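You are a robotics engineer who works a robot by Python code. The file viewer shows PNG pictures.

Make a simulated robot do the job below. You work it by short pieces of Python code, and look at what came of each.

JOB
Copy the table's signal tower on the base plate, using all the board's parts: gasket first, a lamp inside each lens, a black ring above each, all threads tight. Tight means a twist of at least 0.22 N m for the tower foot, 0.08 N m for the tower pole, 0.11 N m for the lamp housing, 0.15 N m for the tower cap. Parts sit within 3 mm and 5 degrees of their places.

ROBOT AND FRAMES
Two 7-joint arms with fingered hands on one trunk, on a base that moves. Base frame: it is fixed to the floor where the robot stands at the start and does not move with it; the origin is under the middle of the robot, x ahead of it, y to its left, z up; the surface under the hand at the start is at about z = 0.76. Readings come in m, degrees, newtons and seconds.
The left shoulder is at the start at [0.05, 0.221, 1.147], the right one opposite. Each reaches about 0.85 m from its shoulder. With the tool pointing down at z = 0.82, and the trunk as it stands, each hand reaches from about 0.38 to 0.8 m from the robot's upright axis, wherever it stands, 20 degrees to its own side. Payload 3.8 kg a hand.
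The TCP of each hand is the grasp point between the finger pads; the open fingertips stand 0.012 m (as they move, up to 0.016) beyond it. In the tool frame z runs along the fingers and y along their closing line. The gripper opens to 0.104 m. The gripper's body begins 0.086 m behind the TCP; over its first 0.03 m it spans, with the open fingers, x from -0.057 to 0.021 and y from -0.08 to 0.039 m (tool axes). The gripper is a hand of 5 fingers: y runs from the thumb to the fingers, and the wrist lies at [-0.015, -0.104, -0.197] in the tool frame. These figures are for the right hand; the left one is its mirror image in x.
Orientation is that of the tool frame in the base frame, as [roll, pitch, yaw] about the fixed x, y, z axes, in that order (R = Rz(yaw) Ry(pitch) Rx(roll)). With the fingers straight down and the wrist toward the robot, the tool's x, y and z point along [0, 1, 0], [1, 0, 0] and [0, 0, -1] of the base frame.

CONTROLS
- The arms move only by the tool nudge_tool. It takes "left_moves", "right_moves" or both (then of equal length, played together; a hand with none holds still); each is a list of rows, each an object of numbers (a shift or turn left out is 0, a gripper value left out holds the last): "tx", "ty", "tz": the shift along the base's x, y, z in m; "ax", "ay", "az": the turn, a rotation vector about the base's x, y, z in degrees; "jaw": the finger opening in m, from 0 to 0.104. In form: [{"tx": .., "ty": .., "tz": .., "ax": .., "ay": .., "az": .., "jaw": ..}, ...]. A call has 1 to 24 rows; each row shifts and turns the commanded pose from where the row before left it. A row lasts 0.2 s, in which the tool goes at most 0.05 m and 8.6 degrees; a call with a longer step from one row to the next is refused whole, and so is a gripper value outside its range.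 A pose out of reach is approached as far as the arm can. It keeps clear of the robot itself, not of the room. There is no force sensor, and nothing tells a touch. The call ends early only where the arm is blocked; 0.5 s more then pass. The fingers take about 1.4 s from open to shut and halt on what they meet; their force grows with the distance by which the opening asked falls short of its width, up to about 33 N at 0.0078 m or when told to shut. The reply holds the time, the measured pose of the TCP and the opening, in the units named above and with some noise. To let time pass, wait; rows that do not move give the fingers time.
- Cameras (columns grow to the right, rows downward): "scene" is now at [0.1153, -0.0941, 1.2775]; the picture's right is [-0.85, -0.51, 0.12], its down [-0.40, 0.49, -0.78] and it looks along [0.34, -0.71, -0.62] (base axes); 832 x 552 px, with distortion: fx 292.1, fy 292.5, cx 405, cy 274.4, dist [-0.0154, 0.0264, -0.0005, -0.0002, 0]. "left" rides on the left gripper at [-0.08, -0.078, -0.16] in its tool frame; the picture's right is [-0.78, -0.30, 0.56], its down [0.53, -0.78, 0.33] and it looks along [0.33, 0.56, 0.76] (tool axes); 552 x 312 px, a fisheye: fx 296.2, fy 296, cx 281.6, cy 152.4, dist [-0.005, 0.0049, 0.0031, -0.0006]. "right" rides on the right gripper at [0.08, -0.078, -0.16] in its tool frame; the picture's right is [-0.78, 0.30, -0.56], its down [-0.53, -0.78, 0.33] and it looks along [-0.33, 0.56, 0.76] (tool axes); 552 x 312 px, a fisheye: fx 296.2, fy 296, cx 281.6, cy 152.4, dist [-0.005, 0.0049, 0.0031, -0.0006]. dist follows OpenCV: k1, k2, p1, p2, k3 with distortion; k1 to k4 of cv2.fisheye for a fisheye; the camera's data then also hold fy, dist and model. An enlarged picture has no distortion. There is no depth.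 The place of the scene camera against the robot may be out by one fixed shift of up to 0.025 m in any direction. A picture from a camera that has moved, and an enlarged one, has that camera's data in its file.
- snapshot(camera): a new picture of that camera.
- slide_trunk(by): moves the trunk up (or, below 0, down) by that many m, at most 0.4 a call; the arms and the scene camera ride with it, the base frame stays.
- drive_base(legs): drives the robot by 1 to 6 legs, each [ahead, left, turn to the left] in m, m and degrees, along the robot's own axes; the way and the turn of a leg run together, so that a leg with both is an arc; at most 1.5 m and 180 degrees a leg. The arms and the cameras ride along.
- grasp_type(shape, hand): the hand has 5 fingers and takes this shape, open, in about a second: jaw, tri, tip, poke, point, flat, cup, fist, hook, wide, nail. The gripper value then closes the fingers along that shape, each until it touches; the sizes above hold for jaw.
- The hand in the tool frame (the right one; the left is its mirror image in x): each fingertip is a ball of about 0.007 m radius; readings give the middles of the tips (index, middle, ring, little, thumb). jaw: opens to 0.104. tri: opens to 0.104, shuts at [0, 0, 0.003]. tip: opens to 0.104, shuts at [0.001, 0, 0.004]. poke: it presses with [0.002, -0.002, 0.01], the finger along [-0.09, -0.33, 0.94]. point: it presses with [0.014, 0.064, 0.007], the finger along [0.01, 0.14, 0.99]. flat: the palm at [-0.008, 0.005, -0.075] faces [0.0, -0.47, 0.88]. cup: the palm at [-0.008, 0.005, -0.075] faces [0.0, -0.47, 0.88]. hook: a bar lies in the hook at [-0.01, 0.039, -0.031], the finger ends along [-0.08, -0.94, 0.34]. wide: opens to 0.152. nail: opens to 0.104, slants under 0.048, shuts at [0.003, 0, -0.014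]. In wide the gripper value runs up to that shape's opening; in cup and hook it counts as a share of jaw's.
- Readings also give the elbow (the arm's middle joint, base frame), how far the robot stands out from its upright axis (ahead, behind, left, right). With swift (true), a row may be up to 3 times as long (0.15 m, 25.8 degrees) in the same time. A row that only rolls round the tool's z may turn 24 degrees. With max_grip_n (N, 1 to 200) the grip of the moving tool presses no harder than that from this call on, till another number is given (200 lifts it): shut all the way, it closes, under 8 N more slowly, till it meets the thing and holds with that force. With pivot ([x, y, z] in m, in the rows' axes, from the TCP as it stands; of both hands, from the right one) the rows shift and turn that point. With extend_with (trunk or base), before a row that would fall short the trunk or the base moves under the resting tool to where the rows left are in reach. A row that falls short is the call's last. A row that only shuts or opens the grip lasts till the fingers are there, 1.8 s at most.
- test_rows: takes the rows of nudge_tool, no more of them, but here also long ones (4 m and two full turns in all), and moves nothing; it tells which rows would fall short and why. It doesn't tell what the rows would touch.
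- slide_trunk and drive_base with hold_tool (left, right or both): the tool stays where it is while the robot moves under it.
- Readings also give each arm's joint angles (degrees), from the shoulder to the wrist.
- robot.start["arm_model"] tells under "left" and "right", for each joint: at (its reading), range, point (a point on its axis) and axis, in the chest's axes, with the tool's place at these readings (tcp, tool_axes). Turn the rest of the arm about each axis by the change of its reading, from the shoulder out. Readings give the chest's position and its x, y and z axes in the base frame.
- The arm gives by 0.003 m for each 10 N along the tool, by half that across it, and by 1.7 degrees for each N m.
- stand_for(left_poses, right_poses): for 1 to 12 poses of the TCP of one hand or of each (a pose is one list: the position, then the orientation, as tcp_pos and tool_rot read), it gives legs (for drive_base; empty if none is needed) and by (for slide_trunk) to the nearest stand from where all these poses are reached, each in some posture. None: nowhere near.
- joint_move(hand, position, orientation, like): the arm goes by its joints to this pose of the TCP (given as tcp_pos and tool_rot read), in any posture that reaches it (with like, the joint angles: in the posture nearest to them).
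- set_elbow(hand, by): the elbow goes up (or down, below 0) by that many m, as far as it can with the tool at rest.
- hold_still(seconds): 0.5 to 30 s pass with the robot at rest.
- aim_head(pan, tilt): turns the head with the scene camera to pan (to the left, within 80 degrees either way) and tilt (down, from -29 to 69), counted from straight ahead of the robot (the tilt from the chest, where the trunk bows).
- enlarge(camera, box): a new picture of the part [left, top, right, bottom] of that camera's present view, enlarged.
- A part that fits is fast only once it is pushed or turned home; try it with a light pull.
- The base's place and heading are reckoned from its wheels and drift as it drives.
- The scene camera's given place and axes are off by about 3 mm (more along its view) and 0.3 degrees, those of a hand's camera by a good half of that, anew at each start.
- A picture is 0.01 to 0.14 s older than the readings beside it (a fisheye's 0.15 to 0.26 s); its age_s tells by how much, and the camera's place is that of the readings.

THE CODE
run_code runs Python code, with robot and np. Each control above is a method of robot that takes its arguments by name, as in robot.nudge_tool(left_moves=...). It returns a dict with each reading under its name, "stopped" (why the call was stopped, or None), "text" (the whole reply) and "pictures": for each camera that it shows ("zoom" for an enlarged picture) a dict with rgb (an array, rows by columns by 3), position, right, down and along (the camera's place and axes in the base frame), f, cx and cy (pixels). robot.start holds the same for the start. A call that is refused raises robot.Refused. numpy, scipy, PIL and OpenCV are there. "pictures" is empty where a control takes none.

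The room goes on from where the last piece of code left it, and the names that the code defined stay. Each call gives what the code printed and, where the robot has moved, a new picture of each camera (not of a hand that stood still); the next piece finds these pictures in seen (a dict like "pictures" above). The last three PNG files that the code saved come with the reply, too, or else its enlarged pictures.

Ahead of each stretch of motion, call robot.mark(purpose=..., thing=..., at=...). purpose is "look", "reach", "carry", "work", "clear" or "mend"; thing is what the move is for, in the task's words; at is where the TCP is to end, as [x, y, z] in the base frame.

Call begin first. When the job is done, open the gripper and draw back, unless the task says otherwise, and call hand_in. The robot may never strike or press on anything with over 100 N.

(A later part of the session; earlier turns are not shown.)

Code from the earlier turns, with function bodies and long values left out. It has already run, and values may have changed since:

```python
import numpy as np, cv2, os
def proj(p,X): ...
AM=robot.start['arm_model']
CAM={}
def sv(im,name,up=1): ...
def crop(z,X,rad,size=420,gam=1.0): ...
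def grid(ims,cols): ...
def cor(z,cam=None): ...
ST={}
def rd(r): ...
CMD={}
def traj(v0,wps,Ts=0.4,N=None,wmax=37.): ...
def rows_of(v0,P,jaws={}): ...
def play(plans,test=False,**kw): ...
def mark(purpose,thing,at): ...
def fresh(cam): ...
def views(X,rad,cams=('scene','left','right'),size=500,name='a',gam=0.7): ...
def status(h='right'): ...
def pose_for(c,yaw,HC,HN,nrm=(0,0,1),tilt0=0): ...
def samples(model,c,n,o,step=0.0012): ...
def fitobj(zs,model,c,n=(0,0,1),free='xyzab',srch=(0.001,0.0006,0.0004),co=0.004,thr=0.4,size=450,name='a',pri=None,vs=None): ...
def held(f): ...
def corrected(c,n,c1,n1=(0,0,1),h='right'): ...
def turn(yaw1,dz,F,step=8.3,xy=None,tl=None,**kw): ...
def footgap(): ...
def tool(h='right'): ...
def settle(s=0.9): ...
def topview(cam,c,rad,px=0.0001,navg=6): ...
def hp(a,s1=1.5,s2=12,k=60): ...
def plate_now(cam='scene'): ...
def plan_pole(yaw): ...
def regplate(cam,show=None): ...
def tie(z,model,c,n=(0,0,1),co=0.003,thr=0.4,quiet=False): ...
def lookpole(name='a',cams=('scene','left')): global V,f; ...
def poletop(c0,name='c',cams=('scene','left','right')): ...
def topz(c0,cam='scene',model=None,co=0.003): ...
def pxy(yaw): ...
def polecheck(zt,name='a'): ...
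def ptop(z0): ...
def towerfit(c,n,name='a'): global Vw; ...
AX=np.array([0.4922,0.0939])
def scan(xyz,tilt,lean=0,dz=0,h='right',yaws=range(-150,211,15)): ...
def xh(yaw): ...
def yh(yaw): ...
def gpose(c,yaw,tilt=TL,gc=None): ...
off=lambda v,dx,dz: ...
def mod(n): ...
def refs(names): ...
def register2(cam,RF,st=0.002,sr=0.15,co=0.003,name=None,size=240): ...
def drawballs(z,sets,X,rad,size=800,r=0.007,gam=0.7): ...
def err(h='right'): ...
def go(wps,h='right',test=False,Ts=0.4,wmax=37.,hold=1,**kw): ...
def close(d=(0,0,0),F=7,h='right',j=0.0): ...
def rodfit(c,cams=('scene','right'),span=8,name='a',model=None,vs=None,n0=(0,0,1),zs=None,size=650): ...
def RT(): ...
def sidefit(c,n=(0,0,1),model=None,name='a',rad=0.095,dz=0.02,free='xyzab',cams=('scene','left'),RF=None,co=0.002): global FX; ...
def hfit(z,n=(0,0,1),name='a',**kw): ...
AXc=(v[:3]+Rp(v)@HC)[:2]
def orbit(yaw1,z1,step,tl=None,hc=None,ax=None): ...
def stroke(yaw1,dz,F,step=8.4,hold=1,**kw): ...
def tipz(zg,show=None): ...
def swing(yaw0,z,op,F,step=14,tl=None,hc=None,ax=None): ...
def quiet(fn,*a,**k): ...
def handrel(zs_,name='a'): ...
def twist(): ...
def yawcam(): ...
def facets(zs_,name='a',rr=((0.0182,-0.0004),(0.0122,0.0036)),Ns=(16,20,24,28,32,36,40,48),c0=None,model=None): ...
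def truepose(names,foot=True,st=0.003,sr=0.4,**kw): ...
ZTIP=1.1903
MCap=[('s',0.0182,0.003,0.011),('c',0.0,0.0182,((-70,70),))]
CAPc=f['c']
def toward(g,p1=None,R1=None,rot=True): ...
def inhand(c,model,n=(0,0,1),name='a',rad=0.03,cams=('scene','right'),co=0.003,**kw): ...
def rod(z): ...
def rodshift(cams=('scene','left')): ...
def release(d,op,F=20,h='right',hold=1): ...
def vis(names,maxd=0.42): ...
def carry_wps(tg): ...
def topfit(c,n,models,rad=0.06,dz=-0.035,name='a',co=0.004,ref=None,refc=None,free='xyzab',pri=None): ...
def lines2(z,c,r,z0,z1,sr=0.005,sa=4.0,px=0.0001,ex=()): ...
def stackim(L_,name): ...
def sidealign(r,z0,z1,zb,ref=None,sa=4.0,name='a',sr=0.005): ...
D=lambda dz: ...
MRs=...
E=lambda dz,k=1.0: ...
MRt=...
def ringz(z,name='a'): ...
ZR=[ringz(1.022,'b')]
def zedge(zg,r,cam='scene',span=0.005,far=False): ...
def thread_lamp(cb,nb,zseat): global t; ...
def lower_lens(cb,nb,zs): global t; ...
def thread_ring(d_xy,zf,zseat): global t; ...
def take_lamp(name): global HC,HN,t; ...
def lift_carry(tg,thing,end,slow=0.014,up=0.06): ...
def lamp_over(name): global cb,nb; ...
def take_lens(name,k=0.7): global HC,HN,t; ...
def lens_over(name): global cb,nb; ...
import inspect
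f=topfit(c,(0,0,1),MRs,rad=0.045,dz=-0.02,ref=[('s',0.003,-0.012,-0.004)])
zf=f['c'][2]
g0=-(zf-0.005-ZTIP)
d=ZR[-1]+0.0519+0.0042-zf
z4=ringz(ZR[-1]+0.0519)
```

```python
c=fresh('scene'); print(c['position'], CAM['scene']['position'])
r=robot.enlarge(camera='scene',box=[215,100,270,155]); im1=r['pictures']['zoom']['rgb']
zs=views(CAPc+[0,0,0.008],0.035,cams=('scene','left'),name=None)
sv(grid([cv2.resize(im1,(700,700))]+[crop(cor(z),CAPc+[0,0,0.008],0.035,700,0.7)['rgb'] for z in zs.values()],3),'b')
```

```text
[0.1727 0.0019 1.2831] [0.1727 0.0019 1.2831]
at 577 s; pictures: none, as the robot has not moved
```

```python
import os; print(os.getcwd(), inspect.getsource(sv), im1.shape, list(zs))
g=grid([cv2.resize(im1,(650,650))]+[crop(cor(z),CAPc+[0,0,0.008],0.035,650,0.7)['rgb'] for z in zs.values()],3); print(g.shape); sv(g,'c')
```

```text
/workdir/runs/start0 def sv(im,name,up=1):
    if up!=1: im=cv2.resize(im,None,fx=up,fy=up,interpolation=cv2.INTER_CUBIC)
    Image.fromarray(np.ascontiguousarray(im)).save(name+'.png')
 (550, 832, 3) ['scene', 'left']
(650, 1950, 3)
at 577 s; pictures: c.png
```

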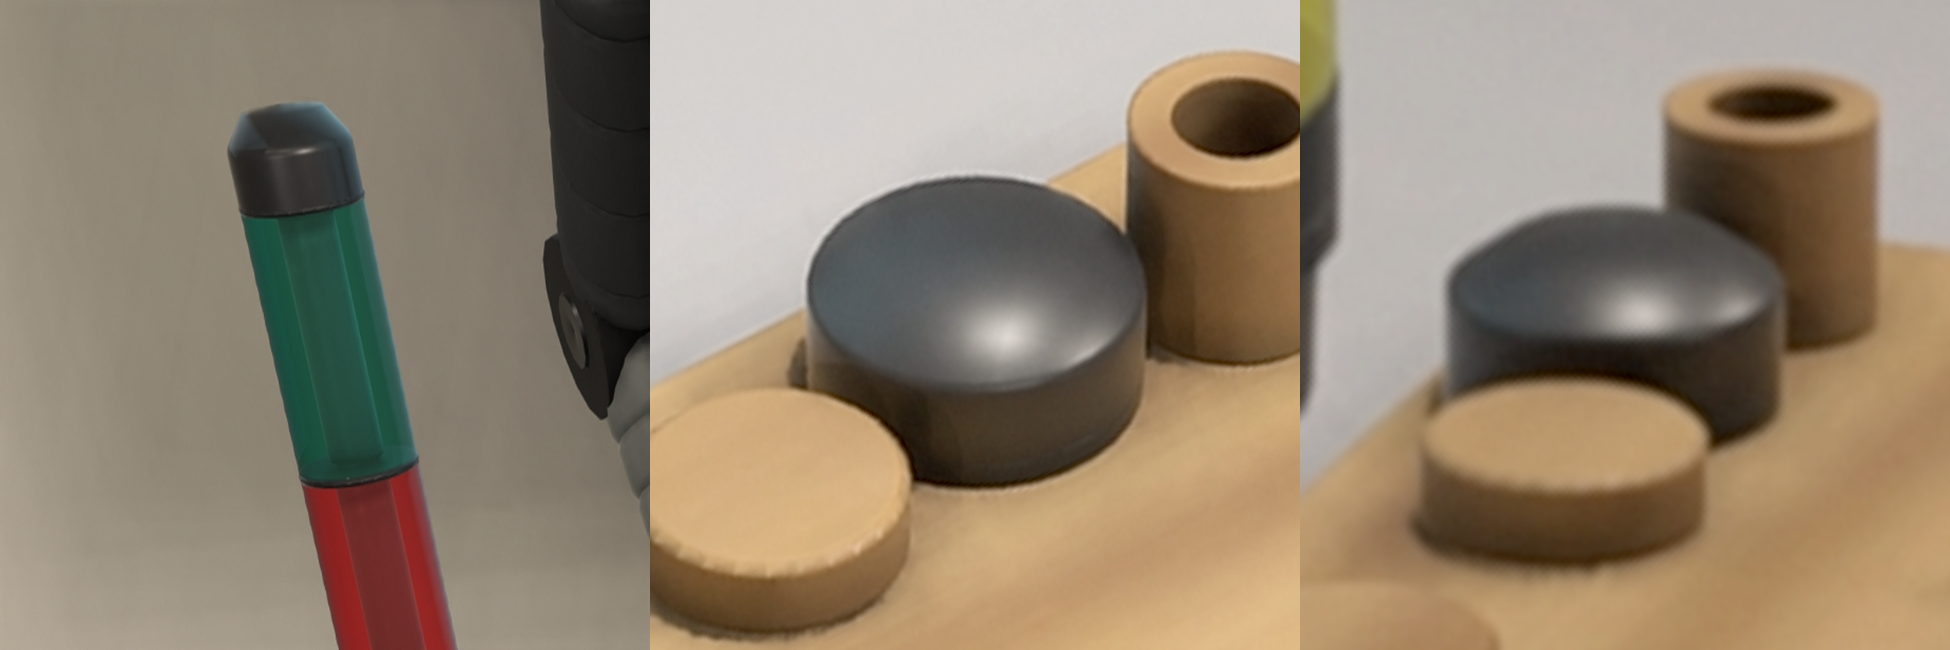

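```python
MC2=[('s',0.0182,0.003,0.011),('c',0.0138,0.018,((60,300),)),('c',0.0,0.0182,((-30,70),))]
fx=register2('scene',RT(),st=0.0005,sr=0.05); z=fx(views(CAPc+[0,0,0.008],0.035,cams=('scene',),name=None)['scene'])
f=fitobj([z],MC2,CAPc,free='xy',size=700,name='c'); CAPc2=f['c'].copy()
print(scan([*AX,1.192],0,yaws=range(-90,151,5)))
print(AM['right'] if isinstance(AM,dict) else AM)
```

```text
reg scene [-0.06  0.15  0.04] [-0.01 -0.   -0.  ] [(89, 0.09), (66, 0.05)]
fit [ 0.6381 -0.3671  0.7703] lean deg [0. 0.] scene n82 r0.06 d[ 0. -0. -0.]
[-60, -55, -50, -45, -40, -35, -30, -25, -20, -15, -10, -5, 0, 5, 10, 15, 20, 25, 30, 35, 40, 45, 50, 55, 60, 65, 70, 75, 80, 85, 90, 95, 100, 105, 110, 115, 120, 125, 130]
{'at': [-6.26, 53.02, 64.48, 121.54, 74.2, -107.06, -2.68], 'range': [[-66.0, 170.0], [-23.0, 147.0], [-147.0, 147.0], [2.0, 144.0], [-164.0, 164.0], [-115.0, 115.0], [-172.0, 172.0]], 'point': [[0.0397, -0.1519, 0.0003], [0.0397, -0.2209, 0.0003], [0.034, -0.2909, -0.0521], [0.0356, -0.4703, -0.1545], [0.0907, -0.5035, -0.0665], [0.1947, -0.5135, 0.1306], [0.2336, -0.5135, 0.0917]], 'axis': [[0.0, -1.0, 0.0001], [-0.9941, 0.0, 0.1088], [-0.0655, -0.7989, -0.5979], [-0.8596, -0.2591, 0.4404], [0.4662, -0.0447, 0.8836], [-0.0328, -0.9989, -0.0333], [0.7084, 0.0003, -0.7058]], 'slides': [False, False, False, False, False, False, False], 'tcp': [0.3259, -0.4984, -0.05], 'tool_axes': [[-0.0002, 1.0, 0.0002], [0.99, 0.0002, 0.141], [0.141, 0.0002, -0.99]], 'P': array([[ 0.0397, -0.1519,  0.0003],
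       [ 0.0397, -0.2209,  0.0003],
       [ 0.034 , -0.2909, -0.0521],
       [ 0.0356, -0.4703, -0.1545],
       [ 0.0907, -0.5035, -0.0665],
       [ 0.1947, -0.5135,  0.1306],
       [ 0.2336, -0.5135,  0.0917]]), 'A': array([[ 0.    , -1.    ,  0.0001],
       [-0.9941,  0.    ,  0.1088],
       [-0.0655, -0.7989, -0.5979],
       [-0.8596, -0.2591,  0.4404],
       [ 0.4662, -0.0447,  0.8836],
       [-0.0328, -0.9989, -0.0333],
       [ 0.7084,  0.0003, -0.7058]]), 'R0': array([[-0.0002,  0.99  ,  0.141 ],
       [ 1.    ,  0.0002,  0.0002],
       [ 0.0002,  0.141 , -0.99  ]]), 'rng': array([[ -66.,  170.],
       [ -23.,  147.],
       [-147.,  147.],
       [   2.,  144.],
       [-164.,  164.],
       [-115.,  115.],
       [-172.,  172.]]), 'q0': array([  -6.26,   53.02,   64.48,  121.54,   74.2 , -107.06,   -2.68])}
at 577 s; pictures: c.png
```

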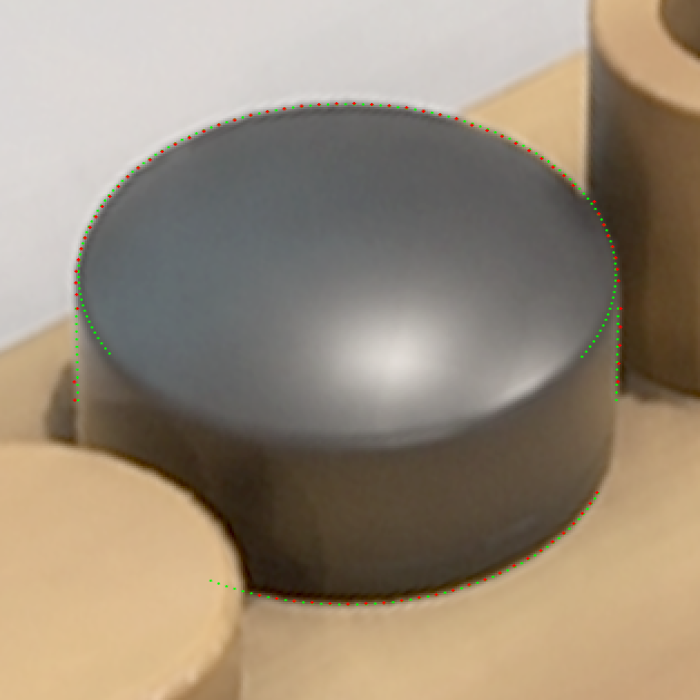

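```python
G3=np.array([-0.0006,-0.0005,0.0035]); gL=gpose([*CAPc2[:2],0.7801],3,0,G3); print(gL)
v=CMD['right'][:6].copy(); tt=gL-np.r_[-0.003,-0.002,-0.0045,0,0,0]; w0=v+[0,0,0.024,0,0,0]; w1=v+[0.02,-0.06,0.03,-3,0,0]; w1[4:]=0
wps=[(w0,0.45,None),(w1,0.8,None),(np.r_[tt[0]-0.01,tt[1]+0.025,tt[2]+0.09,tt[3]+3,0,0],1,None),(tt+[0,0,0.04,0,0,0],0.5,None)]
go(wps+[(tt,0.4,None)],test=True)
```

```text
[ 0.6386 -0.3664  0.7836  3.      0.      0.    ]
24 rows: every row is in reach
right fingertips at the last pose, as now bent (base frame): [[0.644, -1.015, 0.797], [0.614, -1.033, 0.83], [0.615, -1.05, 0.839], [0.617, -1.06, 0.845], [0.585, -1.031, 0.798]]
at 577 s; pictures: scene
```

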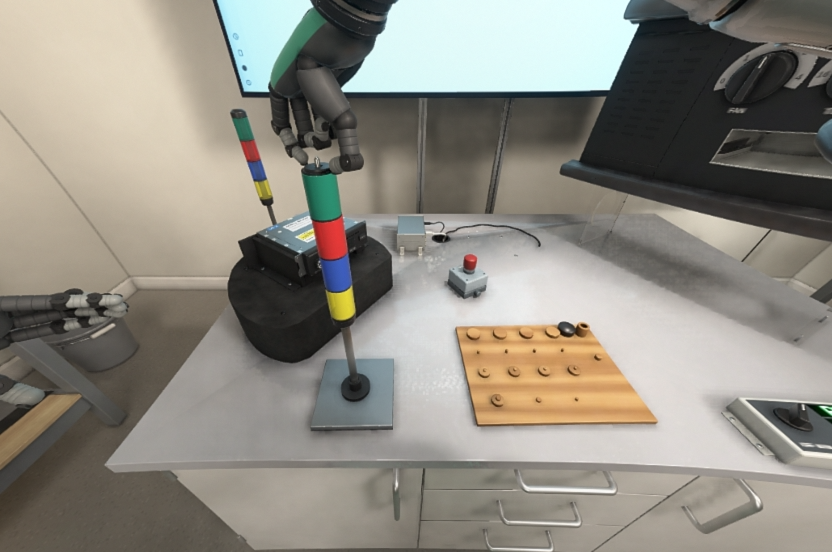

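```python
cl=fresh('left'); cs=fresh('scene'); im=cv2.resize(cl['rgb'],None,fx=2.5,fy=2.5,interpolation=cv2.INTER_CUBIC)
o=cs['position']; d=cs['along']+cs['right']*(563-405)/292.1+cs['down']*(168-274.4)/292.5
for s in np.arange(0.3,1.6,0.1):
    P=o+s*d; uv=proj(cl,P)[0]*2.5; print(round(s,1),P.round(2),uv.round()); cv2.circle(im,tuple(np.round(uv).astype(int)),4,(255,0,0),-1); cv2.putText(im,f'{s:.1f}',tuple(np.round(uv+[4,-6]).astype(int)),0,0.5,(255,255,0),1)
sv(im,'a')
```

```text
0.3 [ 0.48 -0.16  1.2 ] [1330.  265.]
0.4 [ 0.58 -0.22  1.17] [1241.  243.]
0.5 [ 0.68 -0.27  1.14] [1169.  227.]
0.6 [ 0.79 -0.32  1.11] [1112.  215.]
0.7 [ 0.89 -0.38  1.08] [1065.  206.]
0.8 [ 0.99 -0.43  1.05] [1027.  199.]
0.9 [ 1.09 -0.49  1.02] [995. 194.]
1.0 [ 1.19 -0.54  0.99] [968. 190.]
1.1 [ 1.3  -0.6   0.96] [945. 186.]
1.2 [ 1.4  -0.65  0.93] [925. 183.]
1.3 [ 1.5 -0.7  0.9] [908. 181.]
1.4 [ 1.6  -0.76  0.87] [893. 179.]
1.5 [ 1.71 -0.81  0.84] [880. 177.]
at 577 s; pictures: a.png
```

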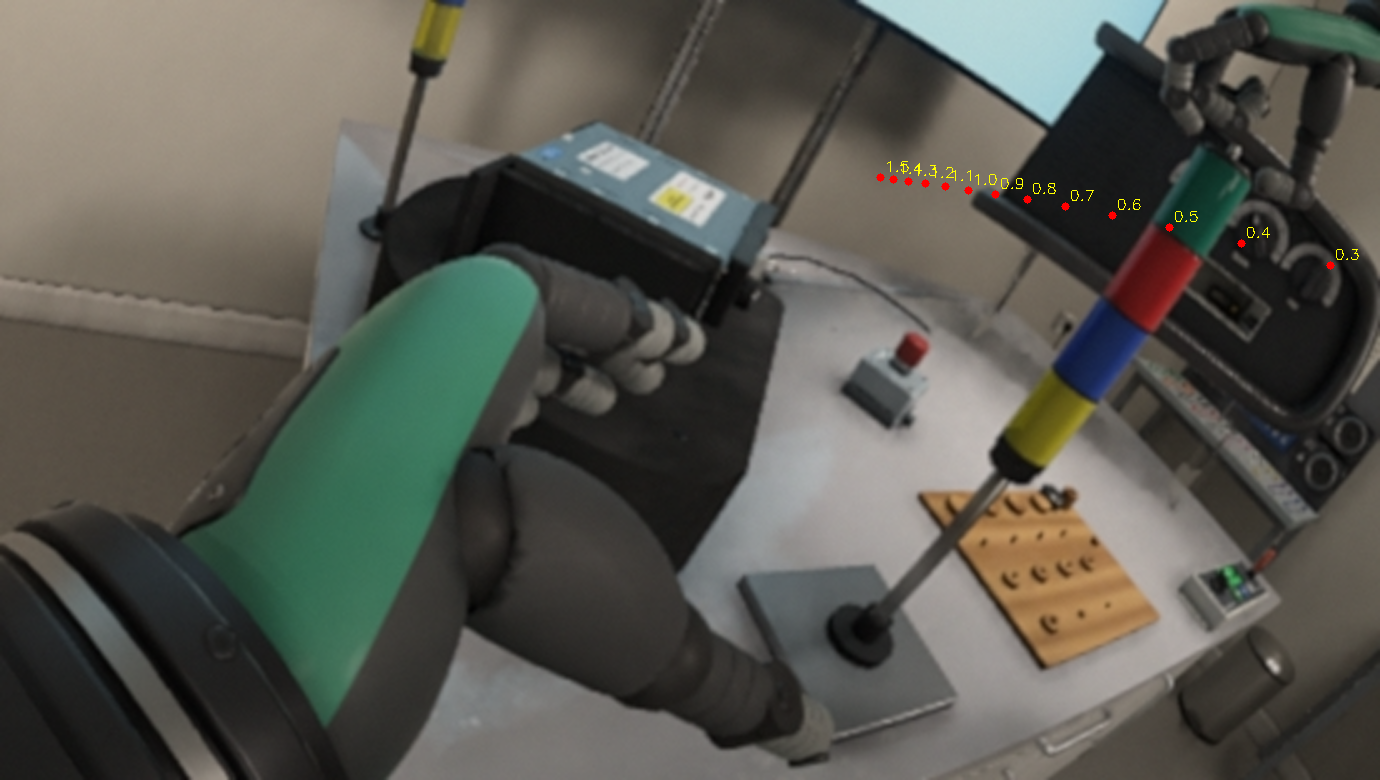

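```python
mark('reach','tower cap',gL[:3]); go(wps,hold=0,max_grip_n=30); r=rd(robot.grasp_type(shape='tri',hand='right')); status(); print(np.array(ST['right_fingertips']))
MC3=[('c',0.0138,0.018,((70,290),)),('s',0.0182,0.003,0.011),('c',0.0,0.0182,((-60,60),))]
def truecap(c=None,m=None,st=0.003,sr=0.15,name='c'):
    fx=register2('right',[(CAPc2 if c is None else c,m or MC3)],st=st,sr=sr,name=name,size=600); p,R=tool(); p1,R1=fx.pt(p),fx.Q@R
    print('true',p1,'-CMD mm',((p1-CMD['right'][:3])*1e3).round(2)); return p1,R1
a=truecap(); _=views(CAPc2+[0,0,0.025],0.07,size=650,name='b')
```

```text
right t 581.6 pos [ 0.6395 -0.3698  0.8236] par [ 2.83 -0.16 -0.23] err mm [-2.1 -5.4 -4.5] deg [-0.15 -0.24 -0.17] gap 0.0451 q [ 82  58 -88  74  72 -41  21] stopped: None
right t 582.5 pos [ 0.6393 -0.3695  0.8238] par [ 2.81 -0.18 -0.23] err mm [-2.2 -5.1 -4.3] deg [-0.17 -0.24 -0.19] gap 0.0957 q [ 82  58 -88  74  72 -41  21] stopped: None
[[ 0.0075  0.0552  0.0038]
 [-0.0095  0.0542  0.0035]
 [-0.0251 -0.0065 -0.0551]
 [-0.0365 -0.0077 -0.0615]
 [ 0.0013 -0.0584  0.0018]]
reg right [-0.5   0.75 -0.22] [0. 0. 0.] [(84, 0.1)]
true [ 0.6388 -0.3688  0.8236] -CMD mm [-2.74 -4.31 -4.5 ]
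at 583 s; pictures: scene, right, c.png, b.png
```

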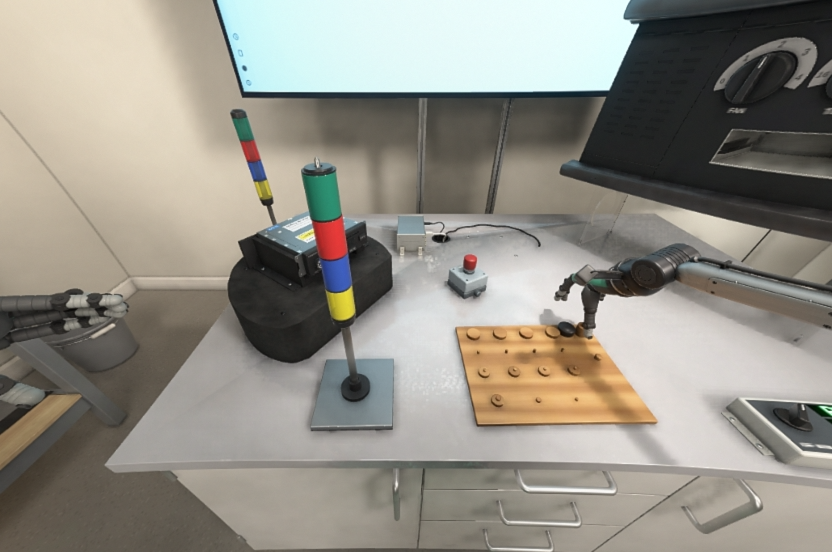

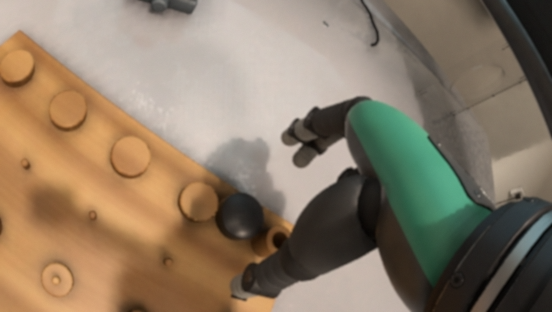

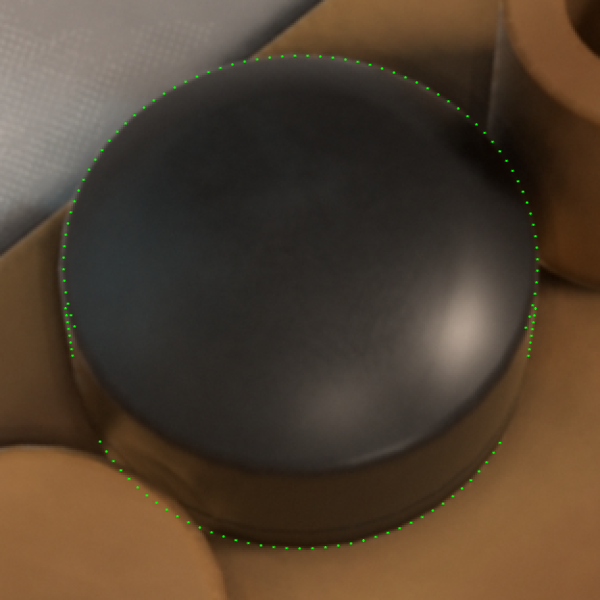

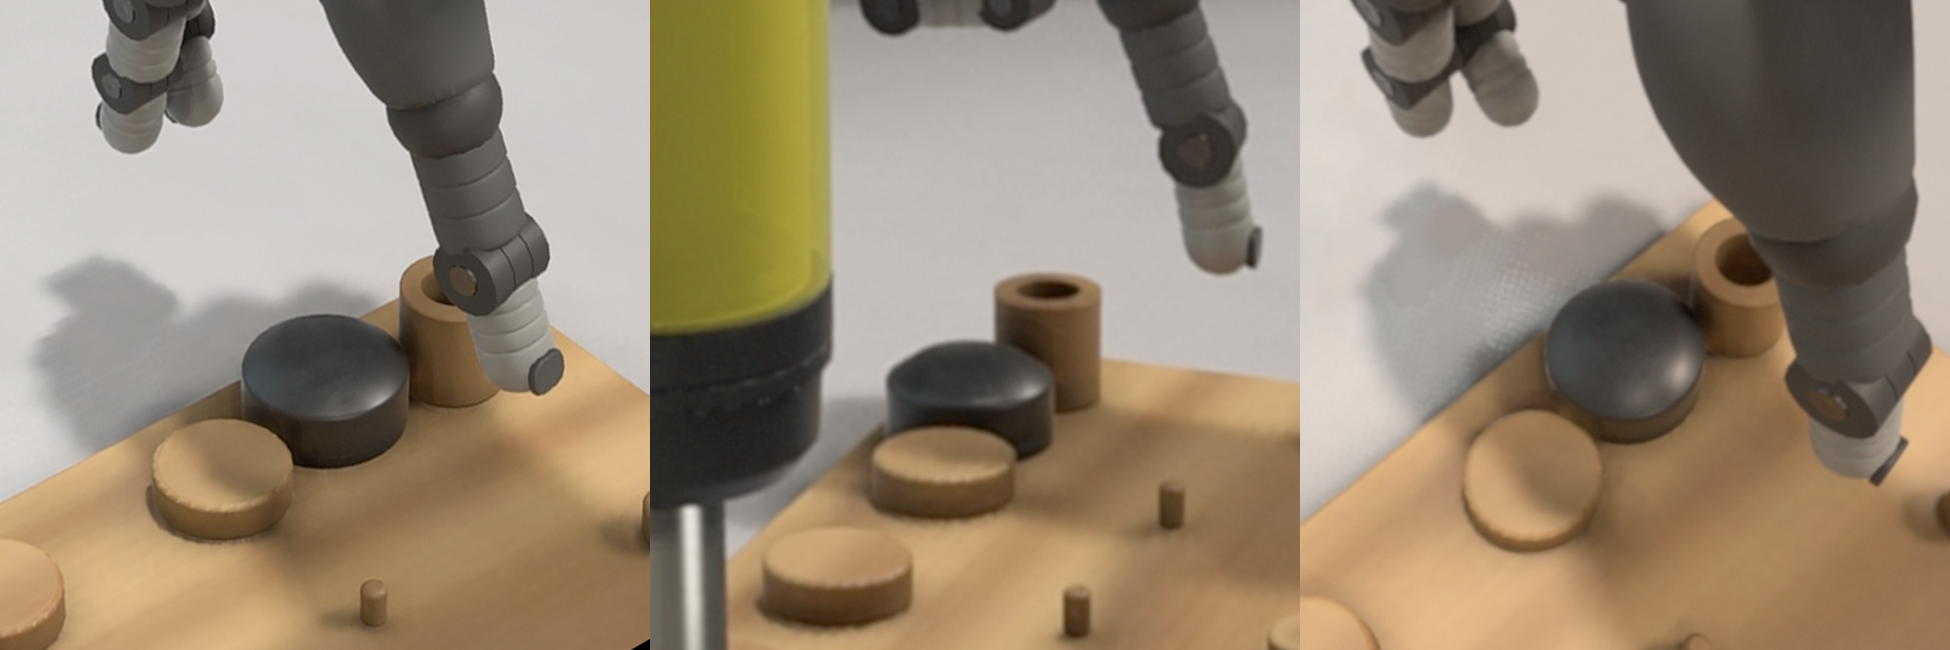

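```python
t=toward(gL,*a); v=CMD['right'][:6]; t[:2]=v[:2]+0.85*(t[:2]-v[:2]); go([(D(0.015),0.2,0.048),(D(0.0003),0.15,None)],hold=2); print(np.array(ST['right_fingertips'])[[0,1,4]])
a=truecap(name=None); print('to go mm',(gL[:3]-a[0])*1e3); _=views(CAPc2+[0,0,0.012],0.05,size=650,name='b')
```

```text
right t 584.7 pos [ 0.6394 -0.3661  0.7839] par [ 2.89 -0.14 -0.22] err mm [-2.  -3.6 -4.5] deg [-0.25 -0.4  -0.24] gap 0.0476 q [ 80  56 -91  71  71 -36  22] stopped: None
[[ 0.009   0.0313  0.004 ]
 [-0.0092  0.0312  0.0044]
 [-0.0001 -0.032   0.0033]]
reg right [-4.63 -0.87 -0.32] [-0. -0. -0.] [(86, 0.06)]
true [ 0.6348 -0.367   0.7835] -CMD mm [-6.61 -4.49 -4.87]
to go mm [3.8256 0.5332 0.0664]
at 585 s; pictures: scene, right, b.png
```

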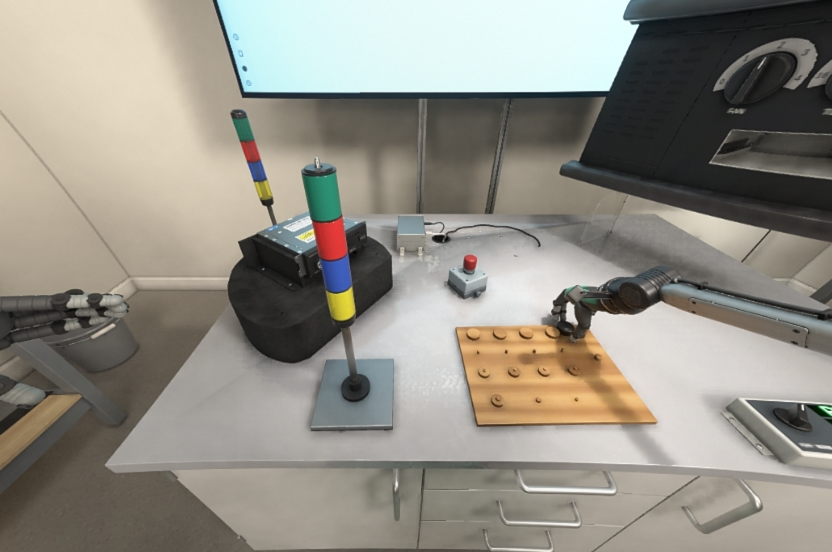

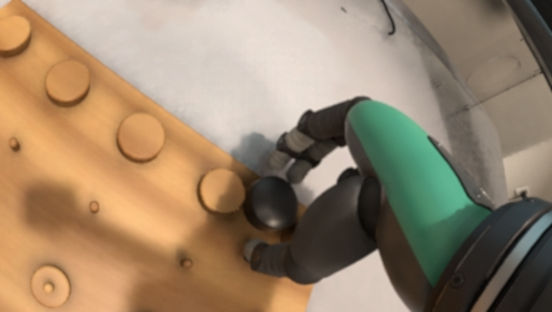

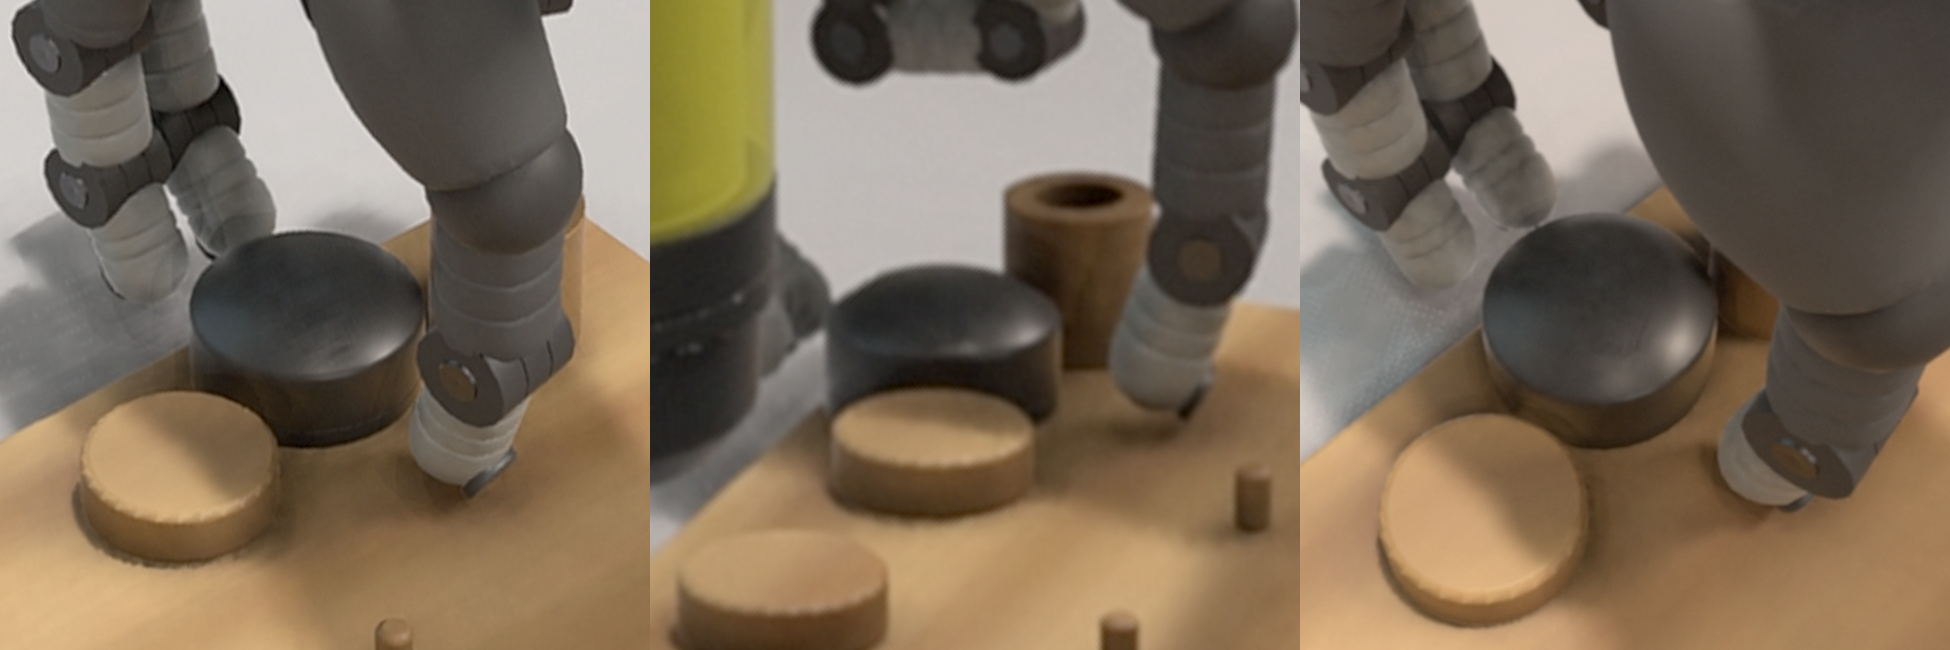

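```python
fx=register2('scene',RT(),st=0.0005,sr=0.05); zs=views(CAPc2+[0.004,0,0.008],0.035,cams=('scene','right'),name=None)
f=fitobj([fx(zs['scene']),zs['right']],(MC2,MC3),CAPc2+[0.004,0.0005,0],free='xyzab',size=700,name='c',vs=dict(scene=0.0002,right=0.0015)); held(f)
```

```text
reg scene [-0.01  0.11  0.03] [-0.01 -0.   -0.  ] [(90, 0.1), (74, 0.04)]
fit [ 0.6428 -0.367   0.7699] lean deg [0.28 0.44] scene n76 r0.08 d[-0. -0. -0.] | right n86 r0.05 d[0.2 0.6 0.3]
in hand [-0.49  3.5  13.72] [ 0.0049  0.0092 -0.9999]
at 585 s; pictures: c.png
```

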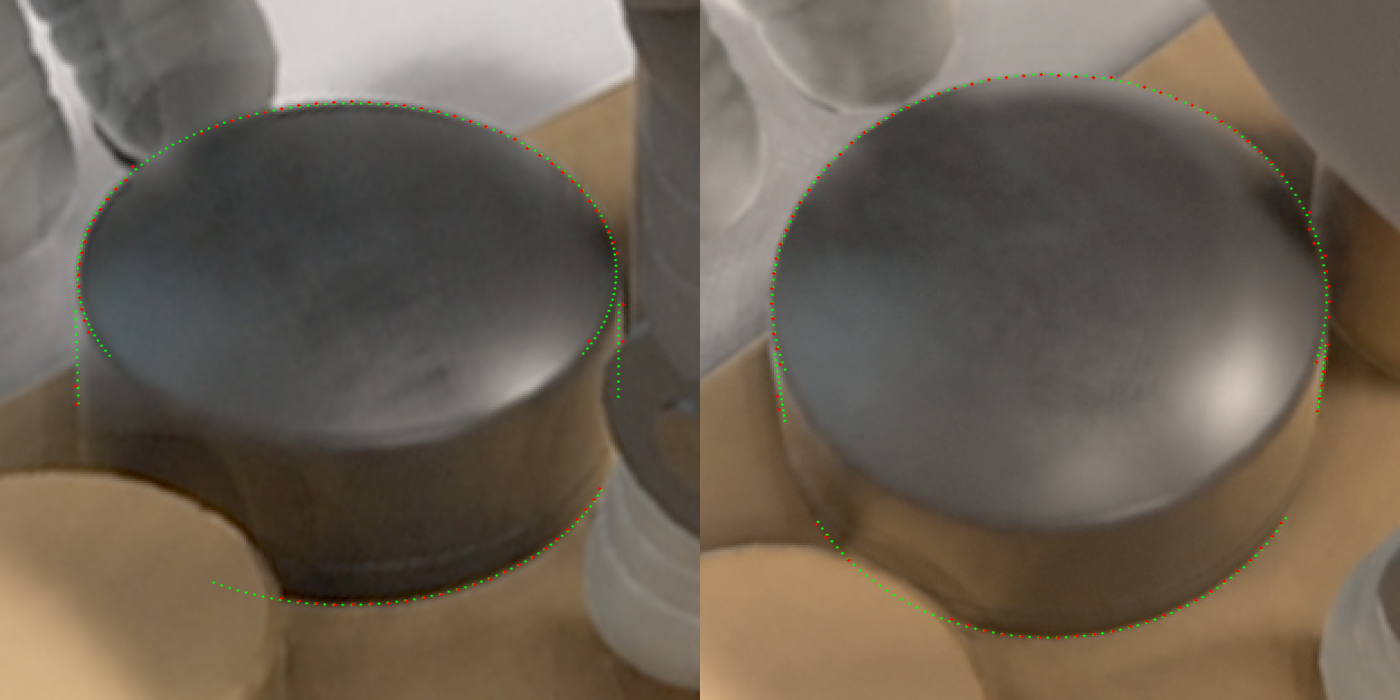

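```python
t=CMD['right'][:6]+np.r_[0.0034,0.0003,-0.0004,0,0,0]; go([(t,0.1,None)],hold=0,Ts=0.2); close(F=5)
zs=views(f['c']+[0,0,0.008],0.035,cams=('scene','right'),name=None); fx=register2('scene',RT(),st=0.0005,sr=0.05)
f=fitobj([fx(zs['scene']),zs['right']],(MC2,MC3),f['c']+[0,0,0.001],free='xyzab',size=700,name='c',vs=dict(scene=0.0002,right=0.0015)); HC,HN=held(f)
```

```text
right t 585.5 pos [ 0.6431 -0.3663  0.7852] par [ 2.84 -0.14 -0.28] err mm [-1.6 -4.2 -2.8] deg [-0.24 -0.45 -0.29] gap 0.0475 q [ 80  55 -91  70  72 -36  21] stopped: None
right t 586.8 pos [ 0.6433 -0.3663  0.7848] par [ 2.8  -0.13 -0.28] err mm [-1.5 -4.1 -3.2] deg [-0.23 -0.45 -0.33] gap 0.0302 q [ 80  55 -91  70  72 -36  22] stopped: None
[[ 0.0084  0.0217  0.0041]
 [-0.0083  0.022   0.0041]
 [-0.0005 -0.0239  0.003 ]] [0.7808 0.7808 0.7817]
reg scene [0.01 0.14 0.06] [-0.01 -0.    0.  ] [(87, 0.09), (73, 0.04)]
fit [ 0.6419 -0.3667  0.7709] lean deg [1.05 0.61] scene n63 r0.09 d[-0.  0. -0.] | right n80 r0.06 d[ 1.1 -0.4  1.2]
in hand [-0.83 -0.48 12.79] [ 0.0075  0.0237 -0.9997]
at 587 s; pictures: scene, right, c.png
```

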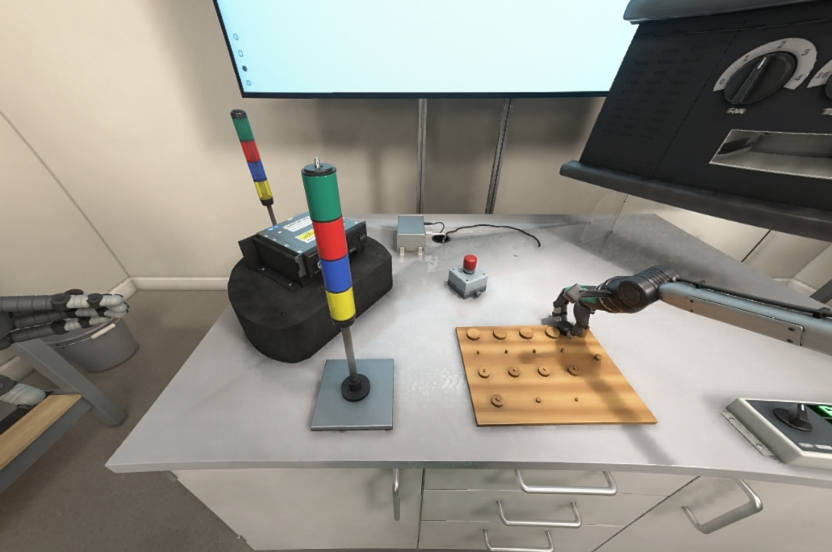

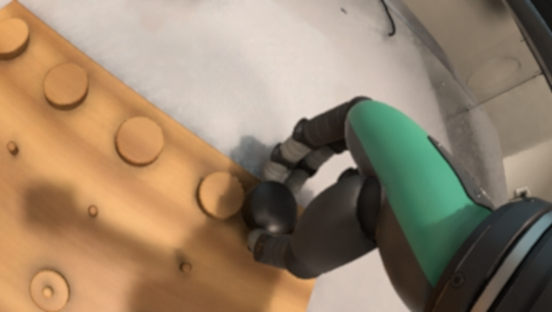

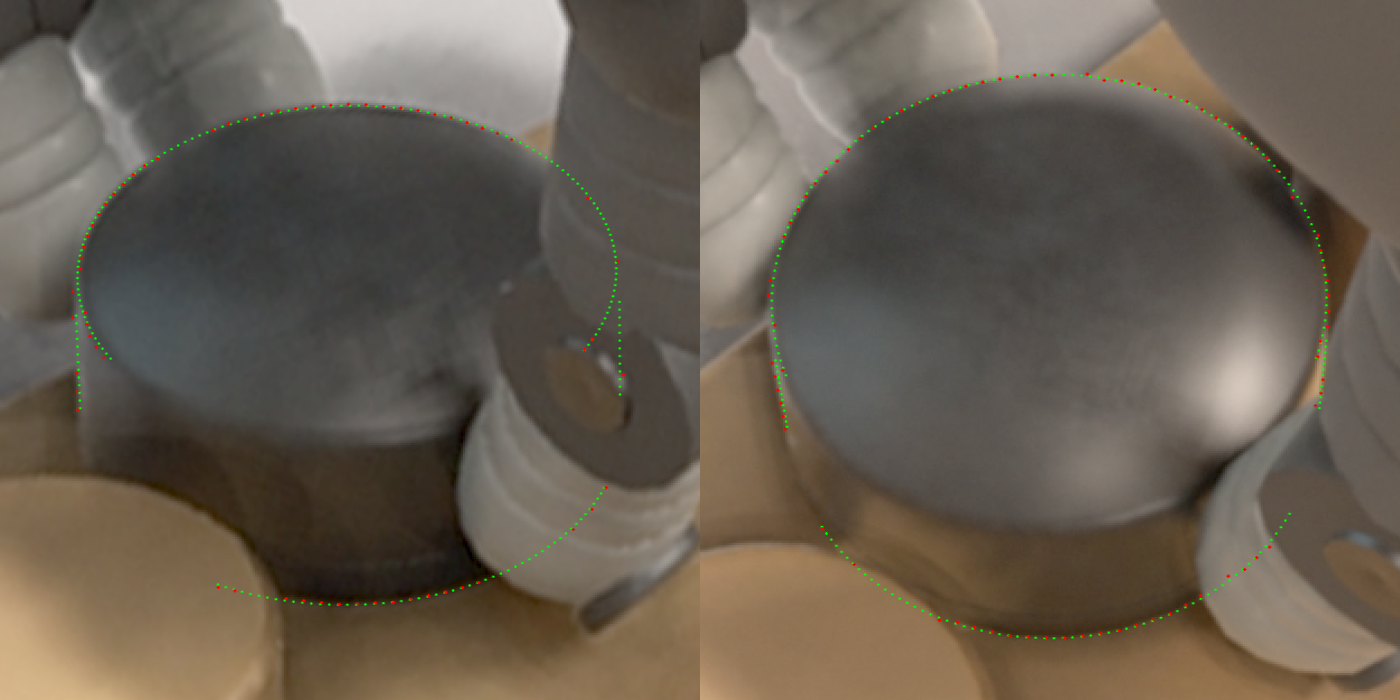

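```python
HC=np.array([-0.0007,-0.0006,0.0128]); HN=np.array([0.003,0.014,-1.0]); HN/=np.linalg.norm(HN)
YS_=120; tg=pose_for(rod(ZTIP+0.010),YS_,HC,HN,tilt0=0); print(tg)
v=CMD['right'][:6].copy(); tg2=tg-np.r_[-0.002,-0.002,-0.0042,0,0,0]
w0=v+[0,0,0.03,0,0,0]; w1=np.r_[v[0]-0.008,v[1]+0.025,v[2]+0.09,v[3]+0.08*(tg2[3]-v[3]),tg2[4:]]; w2=np.r_[tg2[0]+0.012,tg2[1]-0.09,tg2[2]+0.014,tg2[3]-0.14*(tg2[3]-v[3]),tg2[4:]]
wps=[(w0,0.3,None),(w1,0.8,None),(w2,0.95,None),(tg2+[0,0,0.008,0,0,0],0.6,None),(tg2,0.15,None)]
go(wps,test=True,Ts=0.45)
P,J=traj(CMD['right'],wps,Ts=0.45); P=np.vstack([P[3::4],P[-1]]+[np.r_[tg2[:2],tg2[2]-0.018,y,tg2[4:]] for y in range(120,-61,-20)]); print(robot.test_rows(right_moves=rows_of(CMD['right'],P))['text'])
```

```text
[  0.4923   0.0939   1.2131 120.       0.1719  -0.8021]
26 rows: every row is in reach
right fingertips at the last pose, as now bent (base frame): [[0.352, -0.595, 1.209], [0.365, -0.583, 1.209], [0.397, -0.595, 1.27], [0.407, -0.589, 1.276], [0.389, -0.623, 1.209]]
every row is in reach
right fingertips at the last pose, as now bent (base frame): [[0.395, -0.616, 1.191], [0.381, -0.628, 1.191], [0.349, -0.617, 1.252], [0.34, -0.623, 1.258], [0.357, -0.588, 1.191]]
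at 587 s; pictures: scene
```

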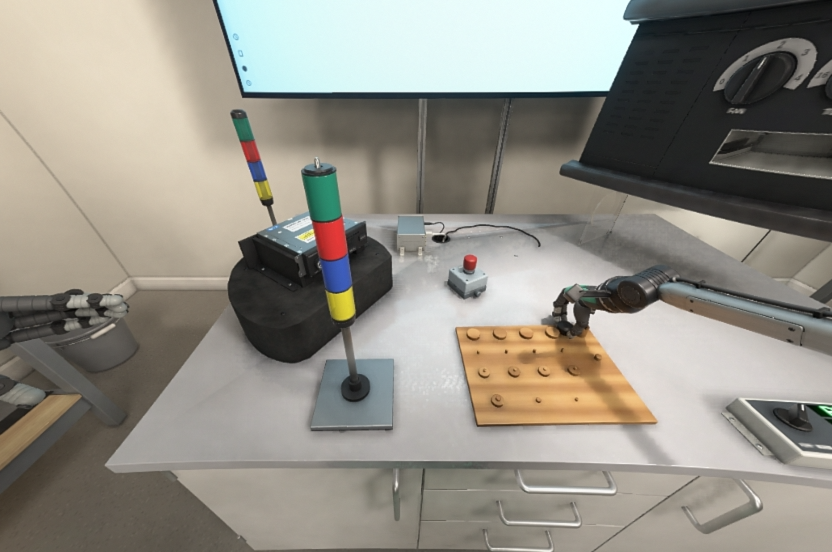

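```python
P,J=traj(CMD['right'],wps,Ts=0.45,N=23); P=np.vstack([P,P[-1]]); rows=rows_of(CMD['right'],P)
mx=(max(np.linalg.norm([r['tx'],r['ty'],r['tz']]) for r in rows),max(np.linalg.norm([r['ax'],r['ay'],r['az']]) for r in rows)); print(mx)
assert mx[0]<0.05 and mx[1]<8.6
mark('carry','tower cap',[*AX,1.195]); play({'right':(P,J)}); rd(robot.hold_still(seconds=0.5)); status()
_=views([*AX,1.2],0.04,size=750,name='b',cams=('scene','left'))
```

```text
(np.float64(0.04203310925924943), np.float64(7.520744))
right t 591.9 pos [0.4922 0.0934 1.2131] par [119.94   0.29  -0.95] err mm [-2.1 -2.6 -4.3] deg [ 0.07  0.17 -0.06] gap 0.0311 q [ 121   -7  -75   28  130 -105  -68] stopped: None
right t 592.4 pos [0.4923 0.0933 1.213 ] par [119.91   0.29  -0.96] err mm [-2.  -2.7 -4.3] deg [ 0.08  0.18 -0.09] gap 0.0311 q [ 121   -7  -75   28  130 -105  -68] stopped: None
at 592 s; pictures: scene, right, b.png
```

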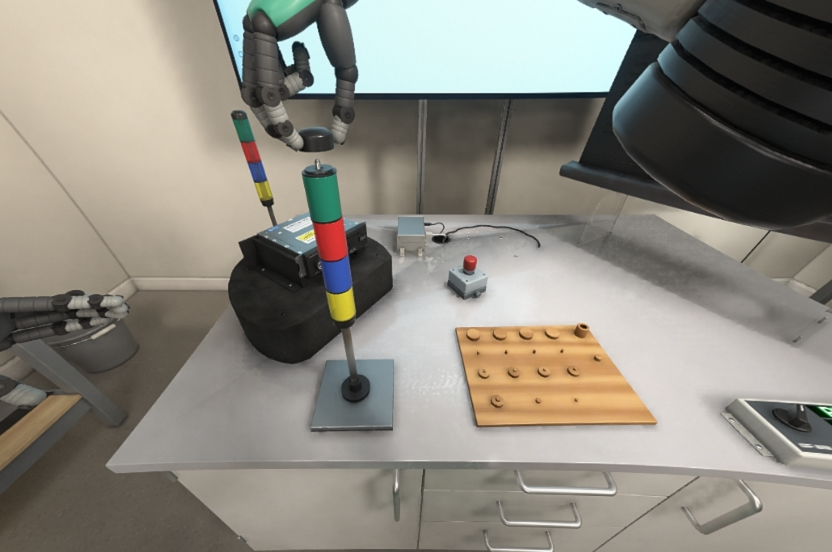

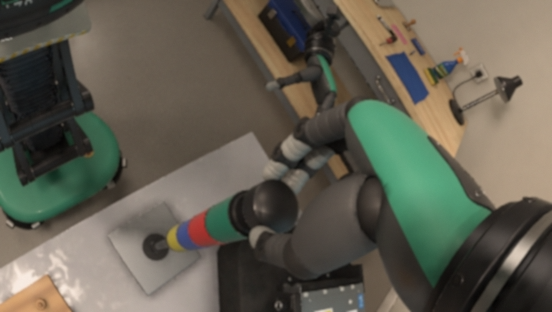

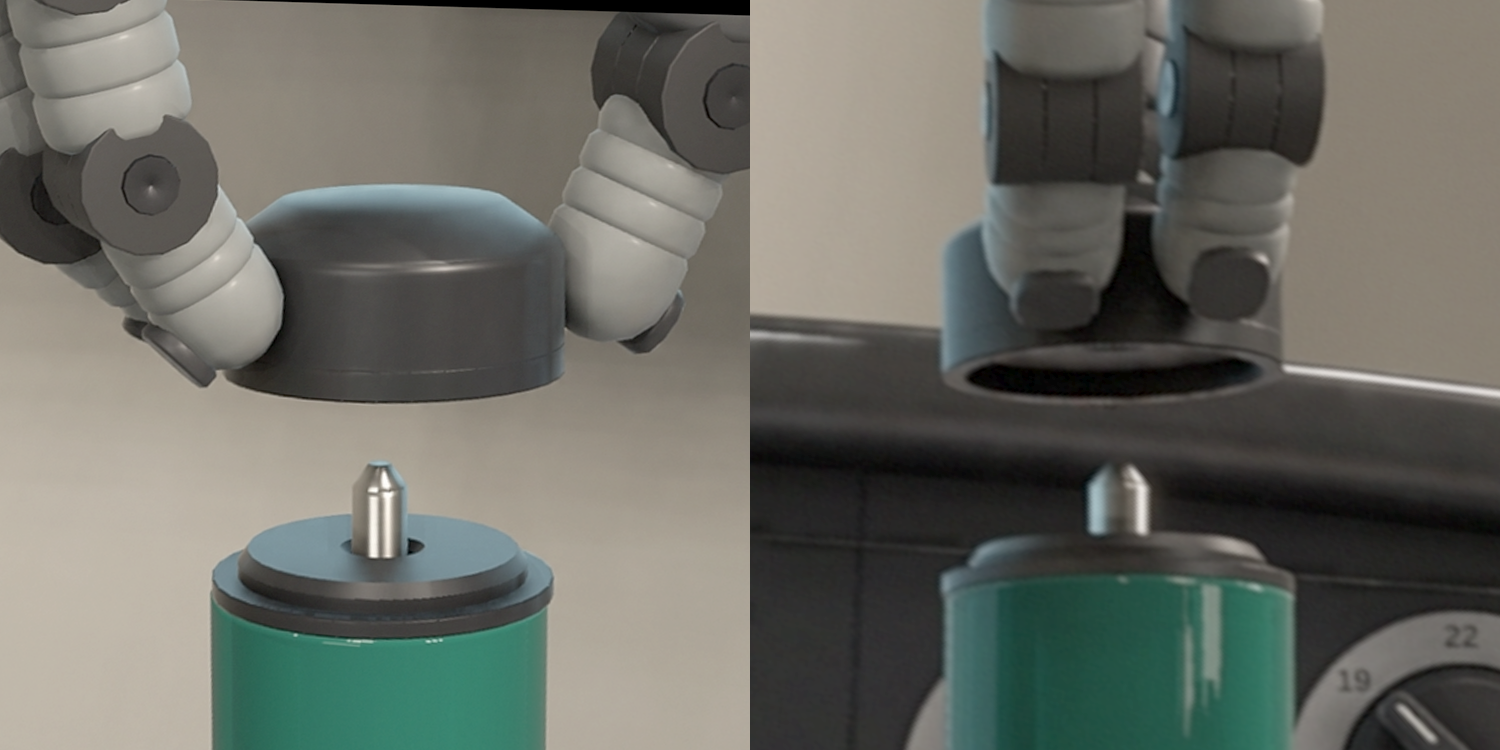

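```python
MCs=([('c',0,0.0181,((-85,85),)),('s',0.0182,0.0005,0.005,(1,)),('c',0.0028,0.0182,((-30,70),))],[('c',0,0.0181,((95,265),)),('c',0,0.016,((0,350),)),('s',0.0182,0.001,0.011)])
p,R=tool(); c=p+R@HC; f=topfit(c,(0,0,1),MCs,rad=0.045,dz=-0.008,ref=[('s',0.003,-0.0085,-0.0035)]); print(f['c']-rod(f['c'][2]),f['c'],f['n']); held(dict(f,D={}))
print(tipz.__doc__)
```

```text
scene ref aside 1.91; left ref aside 0.66; fit [0.4936 0.0945 1.2004] lean deg [0.96 0.75] scene n68 r0.06 d[-0. -0. -0.] | left n67 r0.12 d[0. 0. 0.]
[0.0006 0.0006 0.    ] [0.4936 0.0945 1.2004] [0.0167 0.0132 0.9998]
in hand [-1.88  0.16 12.61] [-0.016   0.0199 -0.9997]
None
at 592 s; pictures: a.png
```

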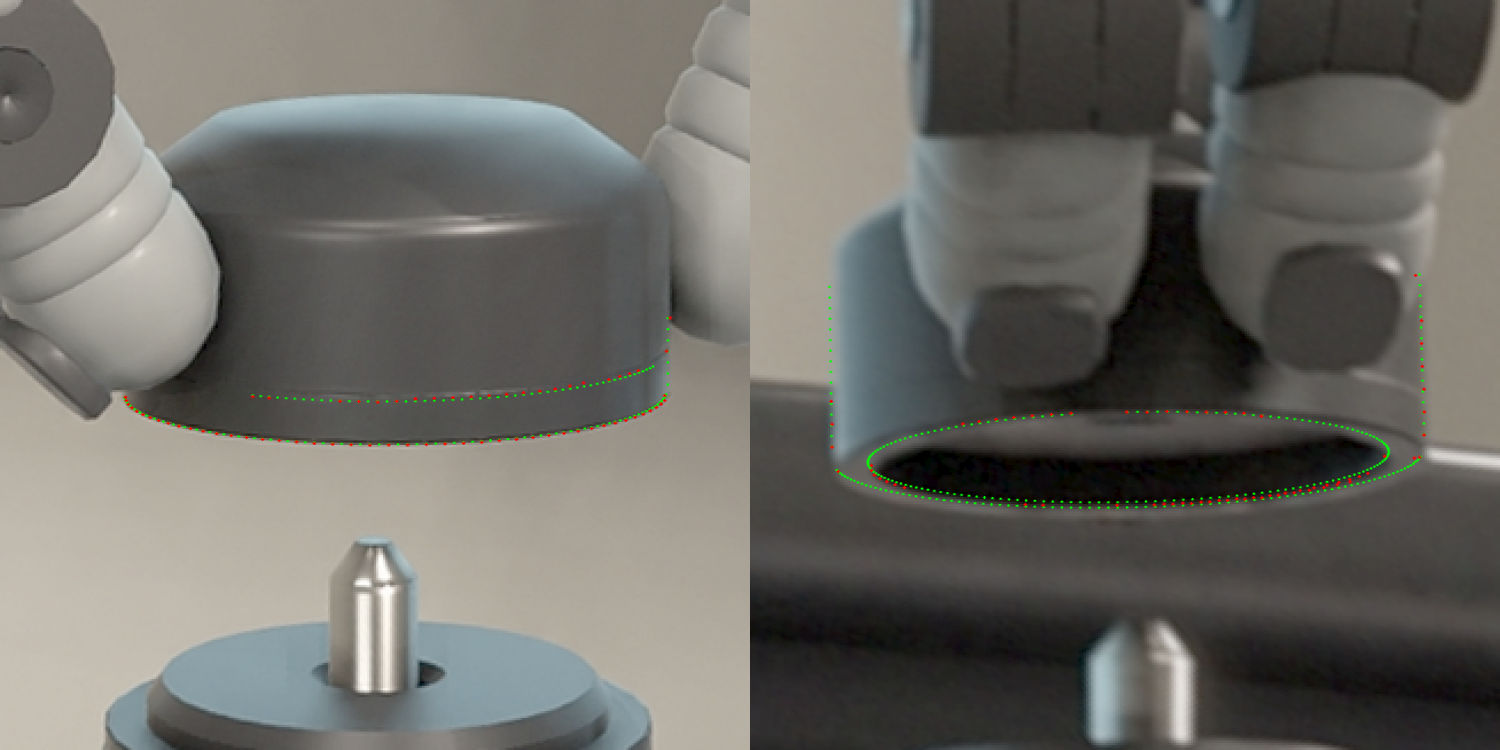

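```python
REFG=[('s',0.0182,-0.05,-0.019)]
MCs=([('c',0,0.0181,((-85,85),)),('s',0.0182,0.0005,0.005,(1,)),('c',0.0028,0.0182,((-30,70),))],[('c',0,0.0181,((95,265),)),('s',0.0182,0.001,0.010),('c',0,0.016,((-50,50),))])
f=topfit(c+[0.0003,-0.001,0],(0.01,0.01,1),MCs,rad=0.05,dz=-0.02,ref=REFG,co=0.002); print(f['c']-rod(f['c'][2]),f['c'],f['n']); held(dict(f,D={}))
```

```text
scene ref aside -0.03; left ref aside 0.99; fit [0.4947 0.0932 1.2007] lean deg [-0.4  0.6] scene n59 r0.11 d[-0.  -0.  -0.1] | left n43 r0.10 d[0.  0.  0.1]
[ 0.0016 -0.0007  0.    ] [0.4947 0.0932 1.2007] [-0.007   0.0105  0.9999]
in hand [-2.11 -1.45 12.21] [ 0.0059  0.0294 -0.9995]
at 592 s; pictures: a.png
```

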